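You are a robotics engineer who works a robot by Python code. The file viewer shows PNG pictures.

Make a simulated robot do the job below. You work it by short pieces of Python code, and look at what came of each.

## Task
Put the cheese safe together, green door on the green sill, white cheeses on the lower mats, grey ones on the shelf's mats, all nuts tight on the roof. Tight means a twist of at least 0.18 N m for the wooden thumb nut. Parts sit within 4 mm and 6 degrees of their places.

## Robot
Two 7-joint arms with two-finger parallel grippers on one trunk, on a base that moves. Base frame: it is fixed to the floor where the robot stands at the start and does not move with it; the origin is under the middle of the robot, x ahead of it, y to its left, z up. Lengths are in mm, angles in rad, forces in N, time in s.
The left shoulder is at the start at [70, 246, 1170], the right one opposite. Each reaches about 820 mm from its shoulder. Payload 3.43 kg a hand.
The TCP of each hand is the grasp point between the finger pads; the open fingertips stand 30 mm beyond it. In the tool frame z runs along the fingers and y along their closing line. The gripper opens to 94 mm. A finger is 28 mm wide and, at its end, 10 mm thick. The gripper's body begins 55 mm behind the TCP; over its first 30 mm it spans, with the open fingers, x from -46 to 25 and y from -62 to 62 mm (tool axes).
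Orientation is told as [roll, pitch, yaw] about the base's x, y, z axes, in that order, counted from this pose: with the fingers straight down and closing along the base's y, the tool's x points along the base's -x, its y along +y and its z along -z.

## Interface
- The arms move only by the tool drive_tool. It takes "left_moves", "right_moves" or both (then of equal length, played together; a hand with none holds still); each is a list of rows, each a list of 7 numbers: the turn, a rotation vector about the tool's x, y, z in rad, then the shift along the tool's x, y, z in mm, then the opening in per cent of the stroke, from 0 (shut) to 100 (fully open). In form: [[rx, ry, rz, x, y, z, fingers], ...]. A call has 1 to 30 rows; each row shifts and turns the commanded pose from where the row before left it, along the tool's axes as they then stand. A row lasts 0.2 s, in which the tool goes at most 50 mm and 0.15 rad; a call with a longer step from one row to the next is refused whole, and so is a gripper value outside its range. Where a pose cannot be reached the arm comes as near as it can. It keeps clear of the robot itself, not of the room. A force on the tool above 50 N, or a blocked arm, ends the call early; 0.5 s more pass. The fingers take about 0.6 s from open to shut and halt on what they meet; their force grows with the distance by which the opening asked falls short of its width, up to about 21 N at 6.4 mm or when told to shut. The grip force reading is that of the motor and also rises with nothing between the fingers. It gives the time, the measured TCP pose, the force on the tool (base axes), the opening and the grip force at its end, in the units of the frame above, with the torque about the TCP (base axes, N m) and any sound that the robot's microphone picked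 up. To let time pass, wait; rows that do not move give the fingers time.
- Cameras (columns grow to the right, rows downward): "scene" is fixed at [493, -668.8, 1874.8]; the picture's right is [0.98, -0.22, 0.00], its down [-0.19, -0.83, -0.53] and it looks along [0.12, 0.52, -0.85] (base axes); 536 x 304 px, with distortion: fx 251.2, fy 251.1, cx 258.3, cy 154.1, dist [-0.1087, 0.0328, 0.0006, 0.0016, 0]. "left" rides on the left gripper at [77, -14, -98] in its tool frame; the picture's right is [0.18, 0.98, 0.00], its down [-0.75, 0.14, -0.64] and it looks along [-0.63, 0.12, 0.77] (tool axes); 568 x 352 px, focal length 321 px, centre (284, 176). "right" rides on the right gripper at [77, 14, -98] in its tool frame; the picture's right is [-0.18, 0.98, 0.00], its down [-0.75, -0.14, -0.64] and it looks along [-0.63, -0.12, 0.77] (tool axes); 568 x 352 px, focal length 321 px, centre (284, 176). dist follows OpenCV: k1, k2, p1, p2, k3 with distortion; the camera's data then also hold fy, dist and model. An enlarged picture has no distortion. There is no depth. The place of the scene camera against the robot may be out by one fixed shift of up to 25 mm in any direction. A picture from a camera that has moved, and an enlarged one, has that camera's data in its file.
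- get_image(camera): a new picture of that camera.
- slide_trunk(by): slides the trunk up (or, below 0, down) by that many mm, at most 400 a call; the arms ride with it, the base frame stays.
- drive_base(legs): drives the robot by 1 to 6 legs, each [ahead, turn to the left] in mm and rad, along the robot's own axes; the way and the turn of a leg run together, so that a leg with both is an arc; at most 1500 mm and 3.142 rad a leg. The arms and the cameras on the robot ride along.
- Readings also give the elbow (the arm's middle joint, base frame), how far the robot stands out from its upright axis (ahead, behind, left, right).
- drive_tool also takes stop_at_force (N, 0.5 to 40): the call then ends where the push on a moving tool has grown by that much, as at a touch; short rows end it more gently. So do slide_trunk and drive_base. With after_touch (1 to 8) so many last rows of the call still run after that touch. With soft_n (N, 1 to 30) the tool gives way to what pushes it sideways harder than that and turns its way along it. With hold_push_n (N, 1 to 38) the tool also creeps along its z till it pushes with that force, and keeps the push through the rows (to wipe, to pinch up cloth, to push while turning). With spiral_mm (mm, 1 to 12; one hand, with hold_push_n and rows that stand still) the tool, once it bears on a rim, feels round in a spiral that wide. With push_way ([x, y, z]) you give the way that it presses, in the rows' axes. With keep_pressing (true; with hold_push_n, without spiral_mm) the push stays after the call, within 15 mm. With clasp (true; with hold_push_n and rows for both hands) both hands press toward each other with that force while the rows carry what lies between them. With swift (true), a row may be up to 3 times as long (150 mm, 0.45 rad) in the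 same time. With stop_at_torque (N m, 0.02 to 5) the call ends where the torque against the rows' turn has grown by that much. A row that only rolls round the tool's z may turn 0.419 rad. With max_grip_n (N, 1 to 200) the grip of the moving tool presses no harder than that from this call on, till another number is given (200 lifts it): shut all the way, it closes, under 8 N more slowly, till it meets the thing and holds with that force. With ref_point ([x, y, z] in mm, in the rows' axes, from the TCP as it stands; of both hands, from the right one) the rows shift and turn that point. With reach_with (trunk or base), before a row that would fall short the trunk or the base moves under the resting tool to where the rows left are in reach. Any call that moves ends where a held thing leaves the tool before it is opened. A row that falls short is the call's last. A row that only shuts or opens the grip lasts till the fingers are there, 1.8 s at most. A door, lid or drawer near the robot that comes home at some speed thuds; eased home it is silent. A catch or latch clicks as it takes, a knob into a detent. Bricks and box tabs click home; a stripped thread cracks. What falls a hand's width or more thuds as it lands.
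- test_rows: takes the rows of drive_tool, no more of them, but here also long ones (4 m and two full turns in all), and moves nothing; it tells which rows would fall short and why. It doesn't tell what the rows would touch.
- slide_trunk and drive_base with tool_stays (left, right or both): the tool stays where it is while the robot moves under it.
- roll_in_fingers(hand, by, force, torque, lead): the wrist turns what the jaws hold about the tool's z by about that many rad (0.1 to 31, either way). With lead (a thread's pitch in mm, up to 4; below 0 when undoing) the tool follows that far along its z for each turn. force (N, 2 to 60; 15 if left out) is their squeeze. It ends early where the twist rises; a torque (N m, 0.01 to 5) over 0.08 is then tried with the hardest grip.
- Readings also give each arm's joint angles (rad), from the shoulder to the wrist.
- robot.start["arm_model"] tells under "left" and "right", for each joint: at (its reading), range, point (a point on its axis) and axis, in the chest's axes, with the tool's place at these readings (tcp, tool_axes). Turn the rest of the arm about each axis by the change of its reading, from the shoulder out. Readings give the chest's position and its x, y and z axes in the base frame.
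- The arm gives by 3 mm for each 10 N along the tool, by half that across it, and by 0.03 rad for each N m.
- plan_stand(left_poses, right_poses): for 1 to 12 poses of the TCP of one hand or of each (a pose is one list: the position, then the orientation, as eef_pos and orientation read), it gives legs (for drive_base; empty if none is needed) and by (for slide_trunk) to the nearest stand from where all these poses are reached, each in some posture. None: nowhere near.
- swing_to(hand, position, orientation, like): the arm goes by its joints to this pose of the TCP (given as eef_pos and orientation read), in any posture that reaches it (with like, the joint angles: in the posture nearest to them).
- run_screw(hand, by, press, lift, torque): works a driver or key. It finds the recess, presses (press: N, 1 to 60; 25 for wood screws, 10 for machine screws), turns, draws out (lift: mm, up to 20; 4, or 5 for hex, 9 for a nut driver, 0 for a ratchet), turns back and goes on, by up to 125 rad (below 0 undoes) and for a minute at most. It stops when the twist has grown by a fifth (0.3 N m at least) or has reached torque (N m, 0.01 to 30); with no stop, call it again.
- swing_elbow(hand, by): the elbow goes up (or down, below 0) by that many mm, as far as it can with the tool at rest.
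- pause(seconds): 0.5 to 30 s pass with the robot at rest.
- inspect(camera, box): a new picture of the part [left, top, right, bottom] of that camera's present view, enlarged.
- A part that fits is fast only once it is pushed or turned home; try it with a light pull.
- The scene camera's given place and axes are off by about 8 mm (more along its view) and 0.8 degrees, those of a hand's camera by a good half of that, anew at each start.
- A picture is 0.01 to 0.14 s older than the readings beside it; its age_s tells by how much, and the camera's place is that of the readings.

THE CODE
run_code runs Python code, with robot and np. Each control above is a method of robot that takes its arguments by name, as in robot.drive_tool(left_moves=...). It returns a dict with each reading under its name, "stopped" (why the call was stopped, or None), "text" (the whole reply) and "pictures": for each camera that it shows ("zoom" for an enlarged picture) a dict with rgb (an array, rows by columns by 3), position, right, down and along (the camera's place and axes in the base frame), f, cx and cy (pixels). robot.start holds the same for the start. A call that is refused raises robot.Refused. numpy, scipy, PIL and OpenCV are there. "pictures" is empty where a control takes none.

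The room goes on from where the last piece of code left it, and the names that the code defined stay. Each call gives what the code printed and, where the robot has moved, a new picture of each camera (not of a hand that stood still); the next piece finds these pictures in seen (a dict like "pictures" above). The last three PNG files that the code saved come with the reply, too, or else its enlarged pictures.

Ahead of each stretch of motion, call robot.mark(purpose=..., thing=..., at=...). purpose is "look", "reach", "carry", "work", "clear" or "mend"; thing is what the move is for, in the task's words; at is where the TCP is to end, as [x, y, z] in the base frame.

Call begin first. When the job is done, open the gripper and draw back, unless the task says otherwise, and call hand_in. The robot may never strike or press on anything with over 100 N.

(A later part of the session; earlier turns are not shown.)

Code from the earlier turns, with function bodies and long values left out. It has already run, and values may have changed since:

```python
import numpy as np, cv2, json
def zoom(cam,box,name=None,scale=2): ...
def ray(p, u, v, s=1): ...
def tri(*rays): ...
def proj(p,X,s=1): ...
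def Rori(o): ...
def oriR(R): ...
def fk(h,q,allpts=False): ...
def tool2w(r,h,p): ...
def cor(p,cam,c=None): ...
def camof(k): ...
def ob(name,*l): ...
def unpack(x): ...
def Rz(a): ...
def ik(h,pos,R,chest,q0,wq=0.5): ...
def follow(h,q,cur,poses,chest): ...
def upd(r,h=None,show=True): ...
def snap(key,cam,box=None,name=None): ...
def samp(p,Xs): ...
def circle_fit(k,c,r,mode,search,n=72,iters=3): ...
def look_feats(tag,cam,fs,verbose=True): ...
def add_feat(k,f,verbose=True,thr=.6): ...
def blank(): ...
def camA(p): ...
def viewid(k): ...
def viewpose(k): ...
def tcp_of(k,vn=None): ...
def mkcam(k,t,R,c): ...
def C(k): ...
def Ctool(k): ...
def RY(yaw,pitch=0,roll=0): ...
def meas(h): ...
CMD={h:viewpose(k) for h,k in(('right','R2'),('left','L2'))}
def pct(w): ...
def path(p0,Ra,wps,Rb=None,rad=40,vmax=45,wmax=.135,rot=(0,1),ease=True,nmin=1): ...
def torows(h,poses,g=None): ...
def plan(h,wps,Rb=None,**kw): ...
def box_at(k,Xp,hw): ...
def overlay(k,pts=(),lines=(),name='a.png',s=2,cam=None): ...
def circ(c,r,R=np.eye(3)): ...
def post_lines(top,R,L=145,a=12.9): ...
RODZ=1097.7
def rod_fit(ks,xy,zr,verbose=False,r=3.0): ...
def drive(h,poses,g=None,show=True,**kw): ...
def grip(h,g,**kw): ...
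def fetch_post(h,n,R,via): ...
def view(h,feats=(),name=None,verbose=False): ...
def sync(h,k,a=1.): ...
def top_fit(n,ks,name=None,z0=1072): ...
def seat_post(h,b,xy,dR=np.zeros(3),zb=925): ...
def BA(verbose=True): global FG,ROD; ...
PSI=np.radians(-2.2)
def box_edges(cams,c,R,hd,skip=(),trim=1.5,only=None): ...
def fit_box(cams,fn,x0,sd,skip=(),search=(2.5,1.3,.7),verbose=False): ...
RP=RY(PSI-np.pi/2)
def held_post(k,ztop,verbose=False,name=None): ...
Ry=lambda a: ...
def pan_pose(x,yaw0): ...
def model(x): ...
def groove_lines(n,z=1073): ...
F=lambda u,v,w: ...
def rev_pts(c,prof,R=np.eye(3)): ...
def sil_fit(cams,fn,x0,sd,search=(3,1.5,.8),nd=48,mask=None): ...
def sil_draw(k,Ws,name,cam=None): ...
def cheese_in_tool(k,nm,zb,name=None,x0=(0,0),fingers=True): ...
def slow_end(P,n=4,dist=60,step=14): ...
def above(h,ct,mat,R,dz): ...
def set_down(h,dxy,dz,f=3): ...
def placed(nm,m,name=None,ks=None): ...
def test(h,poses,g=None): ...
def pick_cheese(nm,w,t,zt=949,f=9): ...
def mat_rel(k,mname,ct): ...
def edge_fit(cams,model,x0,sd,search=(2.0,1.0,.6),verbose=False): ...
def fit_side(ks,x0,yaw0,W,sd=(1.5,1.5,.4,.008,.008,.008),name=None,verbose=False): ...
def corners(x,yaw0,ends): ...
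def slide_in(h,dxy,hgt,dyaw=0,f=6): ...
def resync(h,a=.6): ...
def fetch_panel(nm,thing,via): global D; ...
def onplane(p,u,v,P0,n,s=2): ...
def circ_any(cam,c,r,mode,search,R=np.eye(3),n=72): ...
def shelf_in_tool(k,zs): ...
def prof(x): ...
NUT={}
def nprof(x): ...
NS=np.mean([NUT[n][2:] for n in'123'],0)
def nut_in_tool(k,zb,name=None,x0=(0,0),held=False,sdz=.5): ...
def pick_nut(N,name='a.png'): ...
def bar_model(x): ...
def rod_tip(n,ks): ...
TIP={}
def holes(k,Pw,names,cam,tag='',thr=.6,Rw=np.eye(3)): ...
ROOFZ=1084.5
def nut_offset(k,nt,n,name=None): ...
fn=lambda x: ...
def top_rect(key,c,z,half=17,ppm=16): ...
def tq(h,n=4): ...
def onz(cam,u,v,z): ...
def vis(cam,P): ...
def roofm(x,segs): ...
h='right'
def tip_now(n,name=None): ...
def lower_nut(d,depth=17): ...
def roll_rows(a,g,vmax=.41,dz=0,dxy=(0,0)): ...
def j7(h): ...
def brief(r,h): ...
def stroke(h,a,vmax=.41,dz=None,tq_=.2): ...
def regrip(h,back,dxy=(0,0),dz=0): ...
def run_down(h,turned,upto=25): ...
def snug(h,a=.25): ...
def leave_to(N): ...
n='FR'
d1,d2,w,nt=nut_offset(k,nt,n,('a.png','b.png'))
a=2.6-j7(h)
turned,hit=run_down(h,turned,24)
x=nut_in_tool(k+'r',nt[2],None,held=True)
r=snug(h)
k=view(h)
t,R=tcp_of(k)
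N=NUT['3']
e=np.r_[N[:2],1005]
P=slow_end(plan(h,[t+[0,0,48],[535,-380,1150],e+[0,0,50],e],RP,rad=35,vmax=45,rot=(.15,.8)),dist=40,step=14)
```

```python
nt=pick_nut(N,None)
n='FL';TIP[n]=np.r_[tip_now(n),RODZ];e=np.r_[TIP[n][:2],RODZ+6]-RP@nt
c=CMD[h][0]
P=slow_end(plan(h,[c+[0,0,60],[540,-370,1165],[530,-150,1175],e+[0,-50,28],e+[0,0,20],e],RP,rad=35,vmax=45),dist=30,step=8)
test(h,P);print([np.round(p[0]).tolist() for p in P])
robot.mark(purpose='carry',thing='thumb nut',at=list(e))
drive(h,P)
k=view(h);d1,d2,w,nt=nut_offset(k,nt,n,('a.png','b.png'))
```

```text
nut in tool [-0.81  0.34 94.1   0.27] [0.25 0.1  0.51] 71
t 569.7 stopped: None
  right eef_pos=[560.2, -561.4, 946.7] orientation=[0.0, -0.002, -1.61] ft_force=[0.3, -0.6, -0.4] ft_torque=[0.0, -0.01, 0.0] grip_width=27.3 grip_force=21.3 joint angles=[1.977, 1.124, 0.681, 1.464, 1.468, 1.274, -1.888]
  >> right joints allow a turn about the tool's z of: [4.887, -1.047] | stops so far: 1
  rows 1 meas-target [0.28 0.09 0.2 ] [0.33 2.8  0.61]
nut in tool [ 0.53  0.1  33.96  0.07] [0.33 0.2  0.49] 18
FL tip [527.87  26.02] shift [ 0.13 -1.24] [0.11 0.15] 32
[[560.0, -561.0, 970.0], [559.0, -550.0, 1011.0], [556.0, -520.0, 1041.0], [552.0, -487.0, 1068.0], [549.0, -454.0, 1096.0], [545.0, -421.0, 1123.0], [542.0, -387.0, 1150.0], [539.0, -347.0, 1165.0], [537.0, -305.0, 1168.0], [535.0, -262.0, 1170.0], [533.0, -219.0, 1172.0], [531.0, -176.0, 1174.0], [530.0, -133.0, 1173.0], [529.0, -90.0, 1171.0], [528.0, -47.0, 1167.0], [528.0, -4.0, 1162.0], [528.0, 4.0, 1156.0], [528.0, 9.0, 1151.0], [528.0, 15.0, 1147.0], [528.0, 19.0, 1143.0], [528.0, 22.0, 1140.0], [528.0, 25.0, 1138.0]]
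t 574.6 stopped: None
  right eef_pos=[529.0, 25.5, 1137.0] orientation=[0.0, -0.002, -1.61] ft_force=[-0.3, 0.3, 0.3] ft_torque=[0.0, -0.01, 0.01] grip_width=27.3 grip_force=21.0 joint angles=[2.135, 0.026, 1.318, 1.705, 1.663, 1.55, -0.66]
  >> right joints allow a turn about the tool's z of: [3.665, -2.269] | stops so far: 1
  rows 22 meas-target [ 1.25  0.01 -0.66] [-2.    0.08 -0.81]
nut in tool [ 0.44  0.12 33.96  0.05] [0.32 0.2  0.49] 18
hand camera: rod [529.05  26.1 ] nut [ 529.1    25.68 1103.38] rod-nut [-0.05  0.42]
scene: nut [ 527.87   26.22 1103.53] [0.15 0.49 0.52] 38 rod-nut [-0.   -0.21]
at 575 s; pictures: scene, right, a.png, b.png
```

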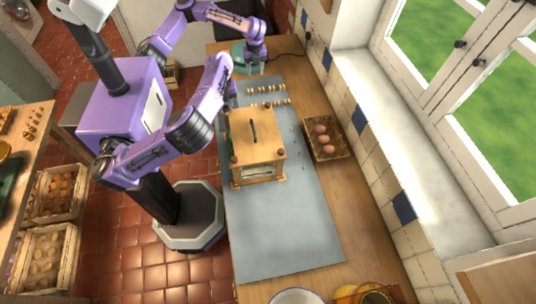

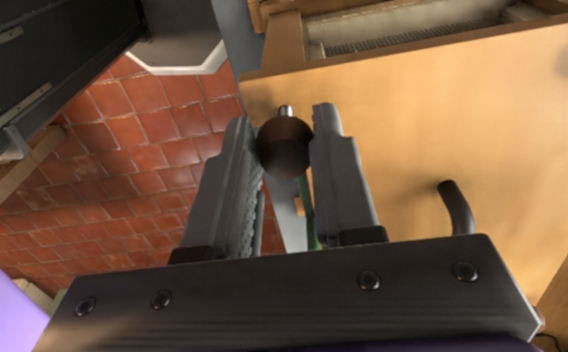

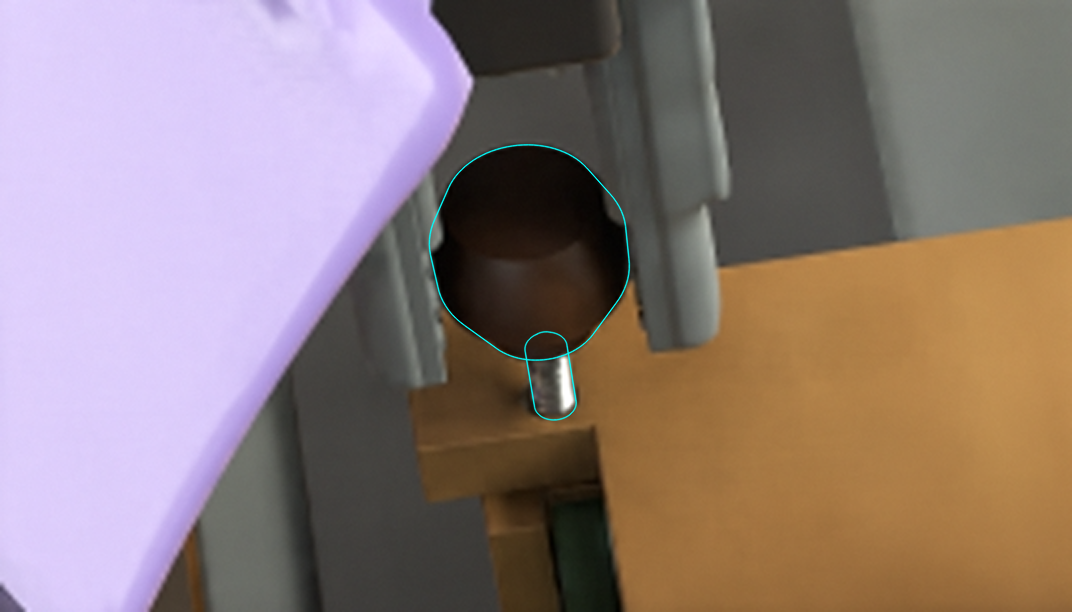

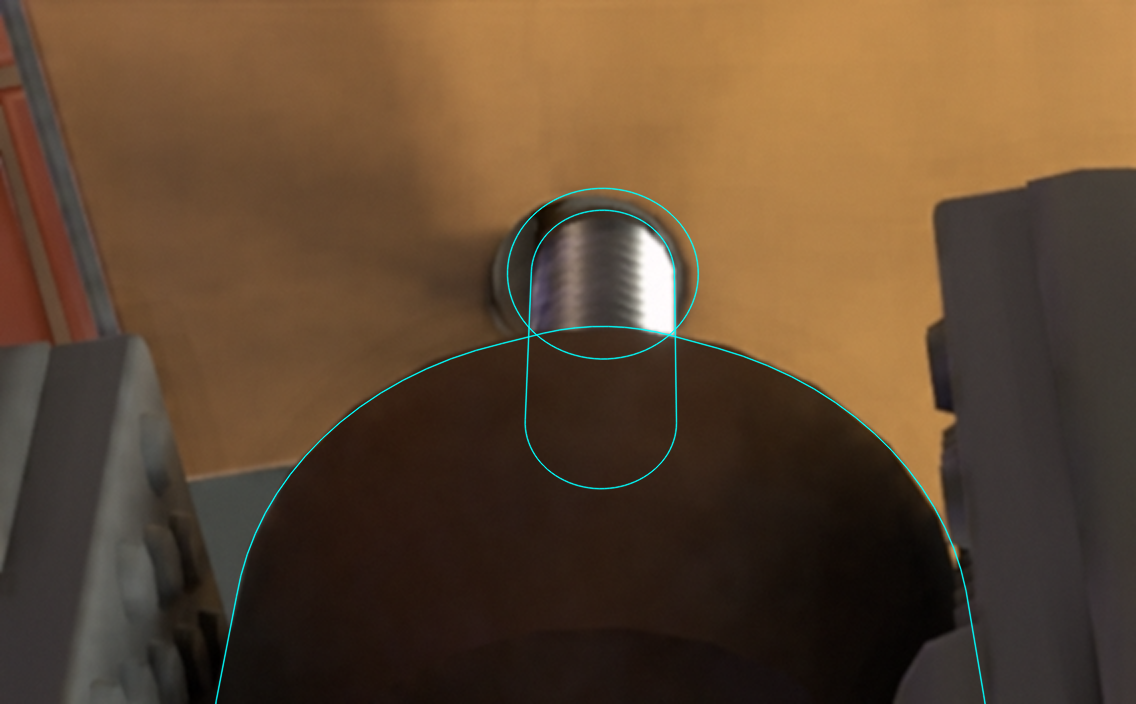

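```python
r=lower_nut([0,0],depth=18)
t,R=meas(h);zb=(t+R@nt)[2];assert r['stopped'] and 1088<zb<1092
robot.mark(purpose='work',thing='thumb nut',at=[*TIP[n][:2],1119])
tr=robot.test_rows(right_moves=roll_rows(-1.9,0))['text'];assert 'every row is in reach' in tr,tr
a=2.6-j7(h);r=stroke(h,a,dz=1.0);assert not r['stopped'];turned=a
turned,hit=run_down(h,turned,24);print(turned,hit)
if not hit:
    regrip(h,j7(h)+2.6);j0=j7(h);r=stroke(h,5.2,vmax=.2,dz=.5,tq_=.22);print('turned',turned+j7(h)-j0)
k=view(h);t,R=tcp_of(k);snap(k+'r',h,box_at(k,[*TIP[n][:2],1098],55),'b.png');x=nut_in_tool(k+'r',nt[2],None,held=True);print(t+R@x)
```

```text
t 576.5 stopped: stopped in row 7 (right hand): the force on the tool changed by as much as was asked; the commanded pose now lies on the row's line, as far along as the tool got
  right eef_pos=[528.4, 26.4, 1124.0] orientation=[0.0, 0.0, -1.608] ft_force=[1.8, 2.9, -0.2] ft_torque=[-0.02, 0.03, 0.01] grip_width=27.3 grip_force=21.3 joint angles=[2.114, 0.023, 1.306, 1.716, 1.649, 1.522, -0.639]
  >> right joints allow a turn about the tool's z of: [3.665, -2.269] | stops so far: 1 | stopped in row 7 (right hand): the force on the tool changed by as much as was asked; the commanded pose now lies on the row's line, as far along as the tool got
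  rows 7 meas-target [0.65 0.91 3.84] [ 0.   -0.    1.19]
nut bottom z 1090.0353694018277
t 579.0 pos [528.1, 26.3, 1124.2] ori [-0.001, -0.003, 1.435] F [0.6, 1.5, 0.2] T [0.07, -0.03, 0.04] w 27.3 j7 2.59 elbow [415.6, -270.9, 1417.5]  []
t 583.1 pos [527.1, 27.4, 1122.0] ori [0.001, 0.001, 0.346] F [-0.4, 2.0, -0.2] T [0.04, 0.03, -0.01] w 26.4 j7 -2.592 elbow [431.7, -286.0, 1387.2]  []
t 586.9 pos [528.2, 27.6, 1121.5] ori [-0.002, 0.0, 1.43] F [-1.5, -0.4, 0.3] T [-0.01, -0.01, -0.02] w 26.4 j7 2.599 elbow [417.9, -274.3, 1413.8]  []
t 591.7 pos [528.5, 26.9, 1124.9] ori [-0.001, 0.004, 0.345] F [2.9, 0.7, 3.6] T [0.01, 0.02, 0.03] w 26.7 j7 -2.595 elbow [433.8, -288.8, 1385.6]  []
t 594.9 pos [528.5, 27.2, 1123.1] ori [0.003, -0.006, 1.431] F [0.9, 3.6, 2.9] T [0.03, 0.03, 0.04] w 26.7 j7 2.595 elbow [417.4, -278.5, 1414.8]  []
t 600.0 pos [527.4, 26.3, 1120.2] ori [0.0, 0.004, 0.341] F [-0.6, 0.6, -0.1] T [0.0, 0.04, 0.05] w 26.7 j7 -2.588 elbow [431.9, -286.4, 1387.9]  []
t 603.3 pos [528.5, 25.1, 1119.2] ori [0.001, 0.0, 1.42] F [0.4, 2.8, -0.7] T [0.07, -0.04, 0.05] w 26.6 j7 2.611 elbow [419.2, -277.3, 1407.9]  []
t 607.5 pos [527.6, 26.9, 1122.4] ori [0.004, 0.001, 0.35] F [-0.5, 1.7, 1.0] T [-0.07, -0.05, 0.01] w 26.2 j7 -2.592 elbow [432.7, -288.9, 1385.3]  []
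t 610.9 pos [527.1, 25.2, 1121.3] ori [-0.003, 0.001, 1.435] F [-0.3, 1.7, 0.2] T [-0.07, -0.02, -0.01] w 26.2 j7 2.601 elbow [418.7, -277.8, 1406.7]  []
24.038999999999998 False
t 615.0 pos [527.5, 25.8, 1120.1] ori [0.002, 0.002, 0.353] F [-0.3, 1.9, -0.5] T [0.0, -0.03, 0.02] w 27.1 j7 -2.595 elbow [432.8, -288.7, 1383.5]  []
t 618.4 pos [526.8, 25.2, 1119.2] ori [-0.001, 0.004, -1.736] F [-1.4, 0.6, 0.9] T [0.01, 0.05, -0.24] w 26.2 j7 -0.506 elbow [431.2, -287.2, 1387.1] stopped in row 12 (right hand): the torque grew by the amount asked; t []
turned 26.127999999999997
nut in tool [ 1.23 -0.03 33.9   0.35] [0.36 0.15 0.5 ] 28
[ 527.28   26.04 1086.23]
at 618 s; pictures: scene, right, b.png
```

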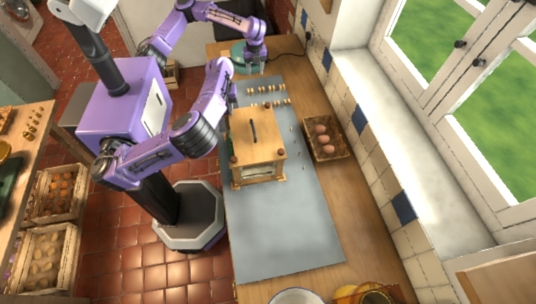

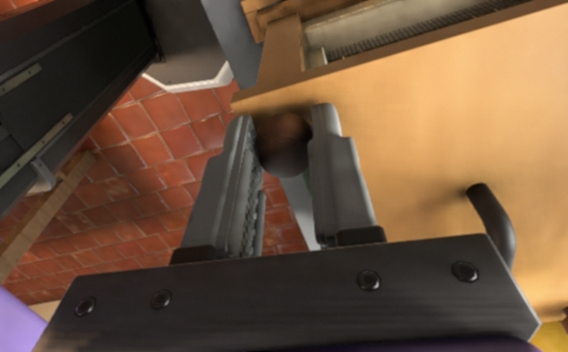

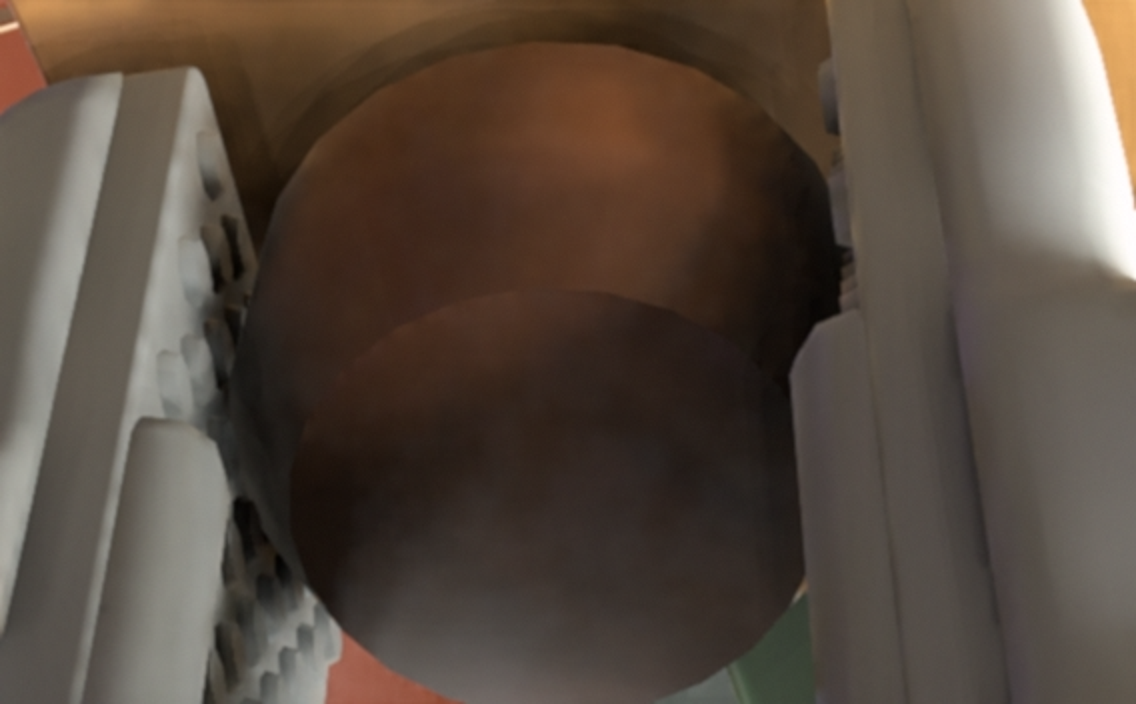

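```python
r=snug(h);assert r[h+'_ft_torque'][2]>=.24
t=leave_to(None);k=view(h);t,R=tcp_of(k);CMD[h]=(t,meas(h)[1])
e=np.array([500,-420,1170.])
P=plan(h,[t+[0,0,55],[490,-150,1185],e],RP,rad=35,vmax=45,rot=(.15,.8))
test(h,P);print([np.round(p[0]).tolist() for p in P])
robot.mark(purpose='clear',thing='cheese safe',at=list(e))
drive(h,P)
snap('Sf','scene',box_at('S2',[605,-110,1030],80),'a.png')
snap('Sf2','scene',box_at('S2',[605,-220,1010],38),'b.png')
```

```text
t 619.7 pos [527.6, 26.6, 1119.8] ori [-0.002, 0.004, -1.968] F [0.3, -0.2, 1.2] T [-0.01, -0.02, 0.31] w 26.5 j7 -0.274 elbow [433.8, -285.6, 1388.2]  []
[[528.0, 25.0, 1143.0], [523.0, 2.0, 1175.0], [514.0, -39.0, 1178.0], [505.0, -81.0, 1181.0], [496.0, -122.0, 1183.0], [491.0, -165.0, 1184.0], [492.0, -207.0, 1182.0], [494.0, -250.0, 1179.0], [495.0, -292.0, 1177.0], [497.0, -335.0, 1175.0], [498.0, -377.0, 1172.0], [500.0, -407.0, 1171.0], [500.0, -420.0, 1170.0]]
t 623.4 stopped: None
  right eef_pos=[499.7, -419.9, 1168.0] orientation=[0.0, 0.004, -1.608] ft_force=[-0.5, 0.4, 0.1] ft_torque=[0.03, -0.03, 0.04] grip_width=43.6 grip_force=0.1 joint angles=[2.56, 1.318, 0.813, 2.04, 1.176, 2.04, -1.773]
  >> right joints allow a turn about the tool's z of: [4.712, -1.222] | stops so far: 1
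  rows 13 meas-target [-0.3  0.1 -2. ] [ 4.   -0.15  1.19]
at 623 s; pictures: scene, right, a.png, b.png
```

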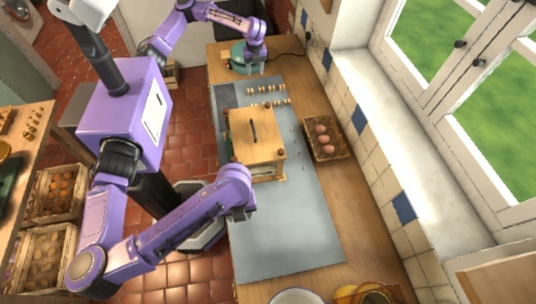

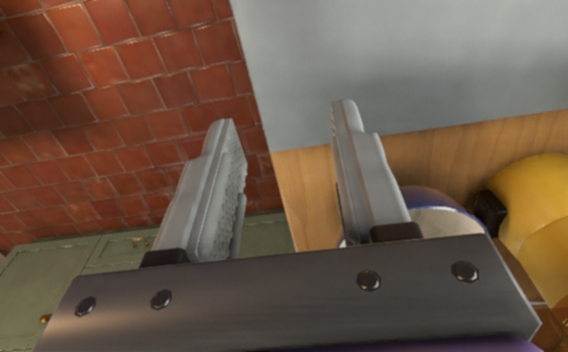

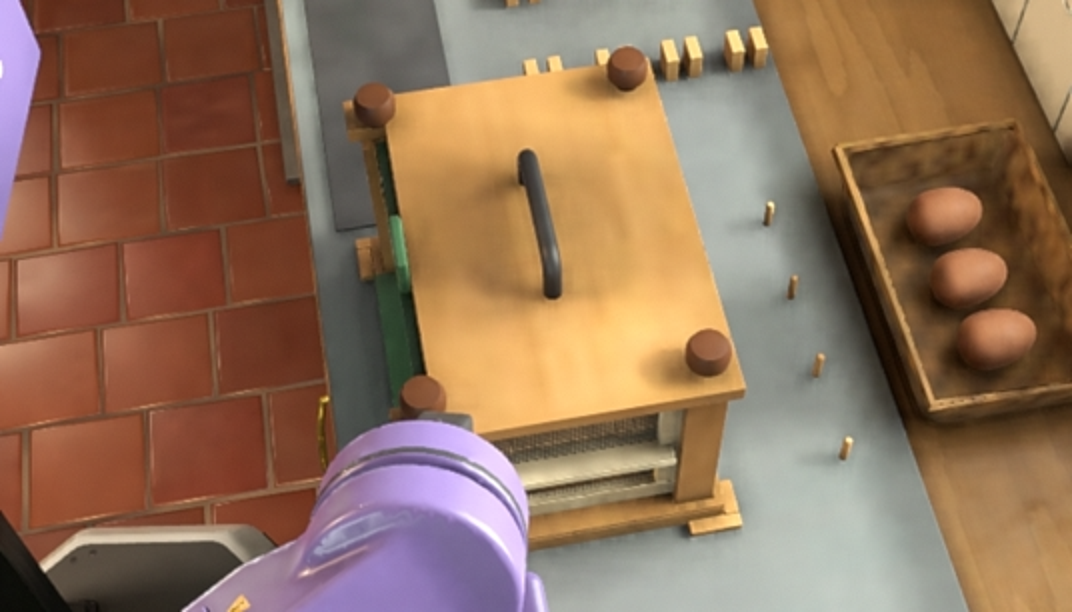

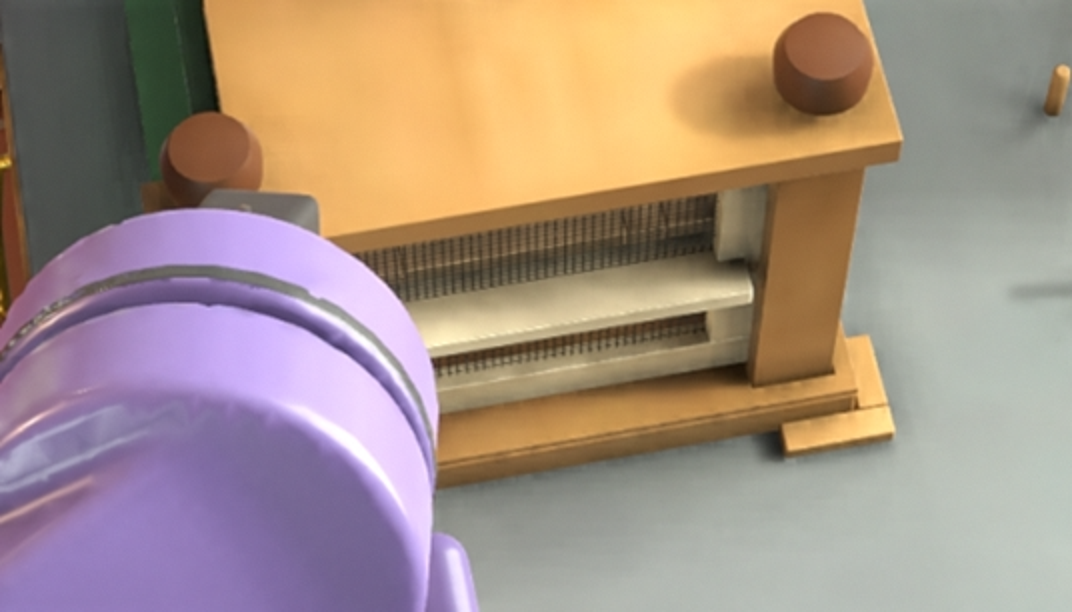

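```python
for n,nm in zip(['FL','BL','BR','FR'],['a.png','b.png','c.png',None]):
    ks='Sz'+n;snap(ks,'scene',box_at('S2',[*TIP[n][:2],1094],9));cs=C(ks);tp=TIP[n][:2]+([0,1.0] if n=='BL' else 0)
    f2=lambda x:rev_pts(np.r_[x[0],tp[1],x[1]],nprof(NS));cv=proj(cs,[*tp,1098])[1]
    y,e,nn=sil_fit([cs],f2,np.array([tp[0],1085.5]),[2,3],search=(2.5,1.2,.6),nd=72,mask=(lambda ci,q:q[1]<cv) if n=='FR' else None);print(n,'x off',y[0]-tp[0],'bottom over roof',y[1]-ROOFZ,e,nn)
    if nm: sil_draw(ks,[f2(y)],nm)
cs=C('SzBL');x,e=edge_fit([cs],lambda x:roofm(x,[('x',36,60),('y',3,10),('y',25,45)]),[717,40,PSI],[2,2,.004],search=(2.5,1.2,.8));print('roof corner',x,e)
```

```text
FL x off -0.1743097133877427 bottom over roof 2.450121959152739 [0.09 0.12] 67
BL x off 0.7110421259725399 bottom over roof 0.6579783362547005 [0.09 0.11] 71
BR x off 0.312765341357931 bottom over roof 0.5670366400493094 [0.1  0.17] 65
FR x off 0.012513137410223862 bottom over roof 1.3969180631481777 [0.13 0.21] 34
roof corner [717.88  39.86  -0.04] [0.08 0.18 0.  ]
at 623 s; pictures: a.png, b.png, c.png
```

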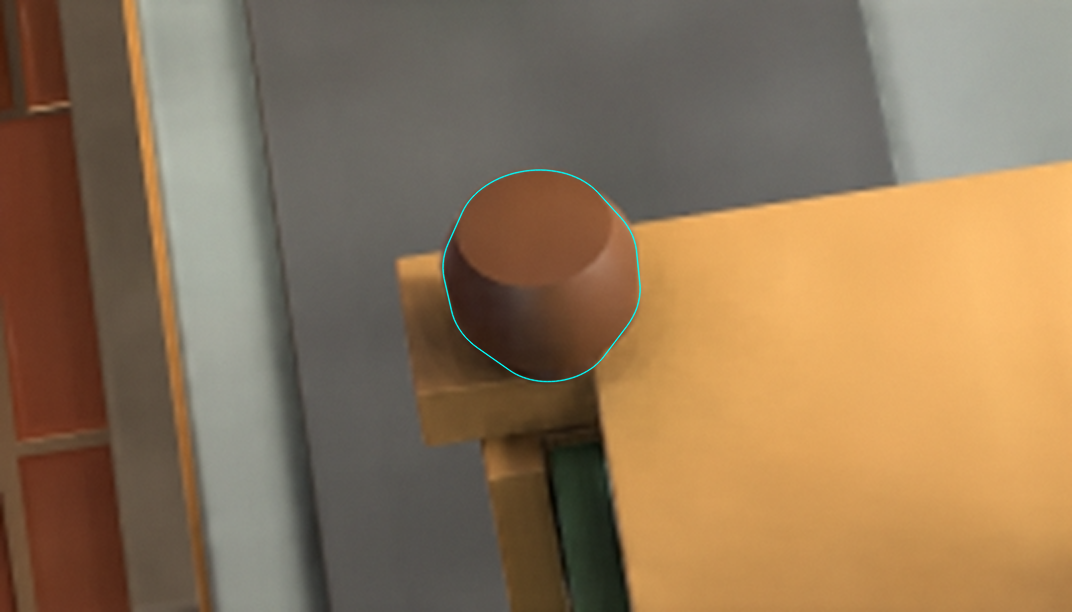

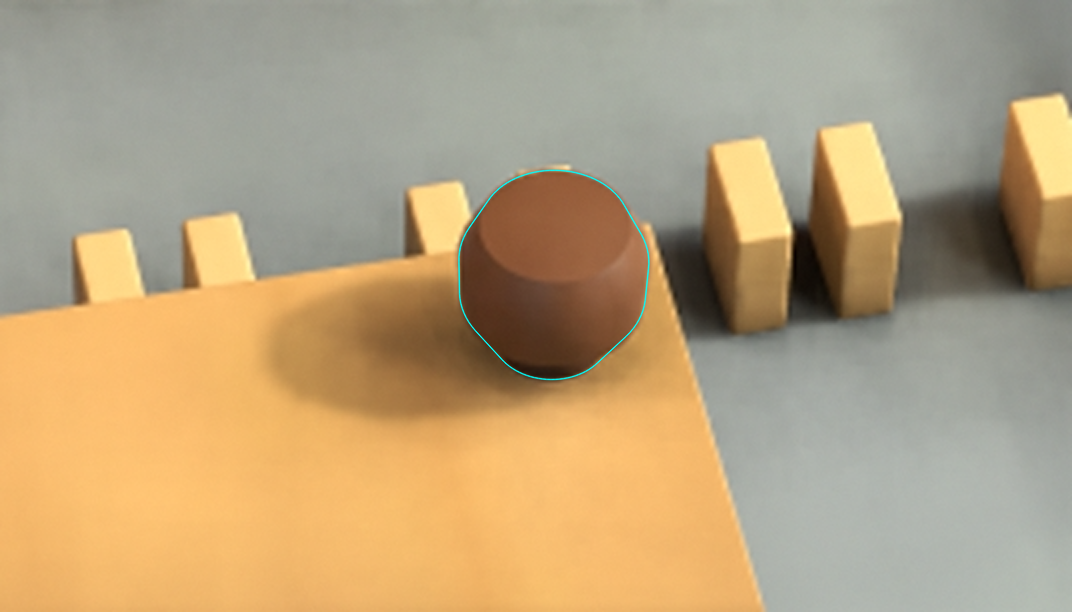

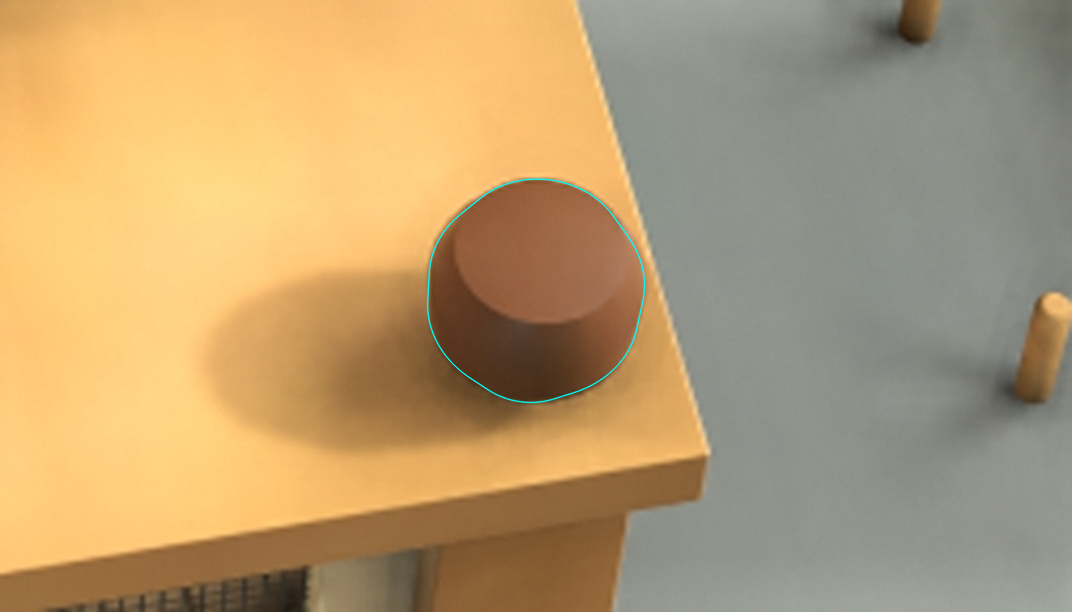

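Request:
hand_in()

```text
Handed in.
```

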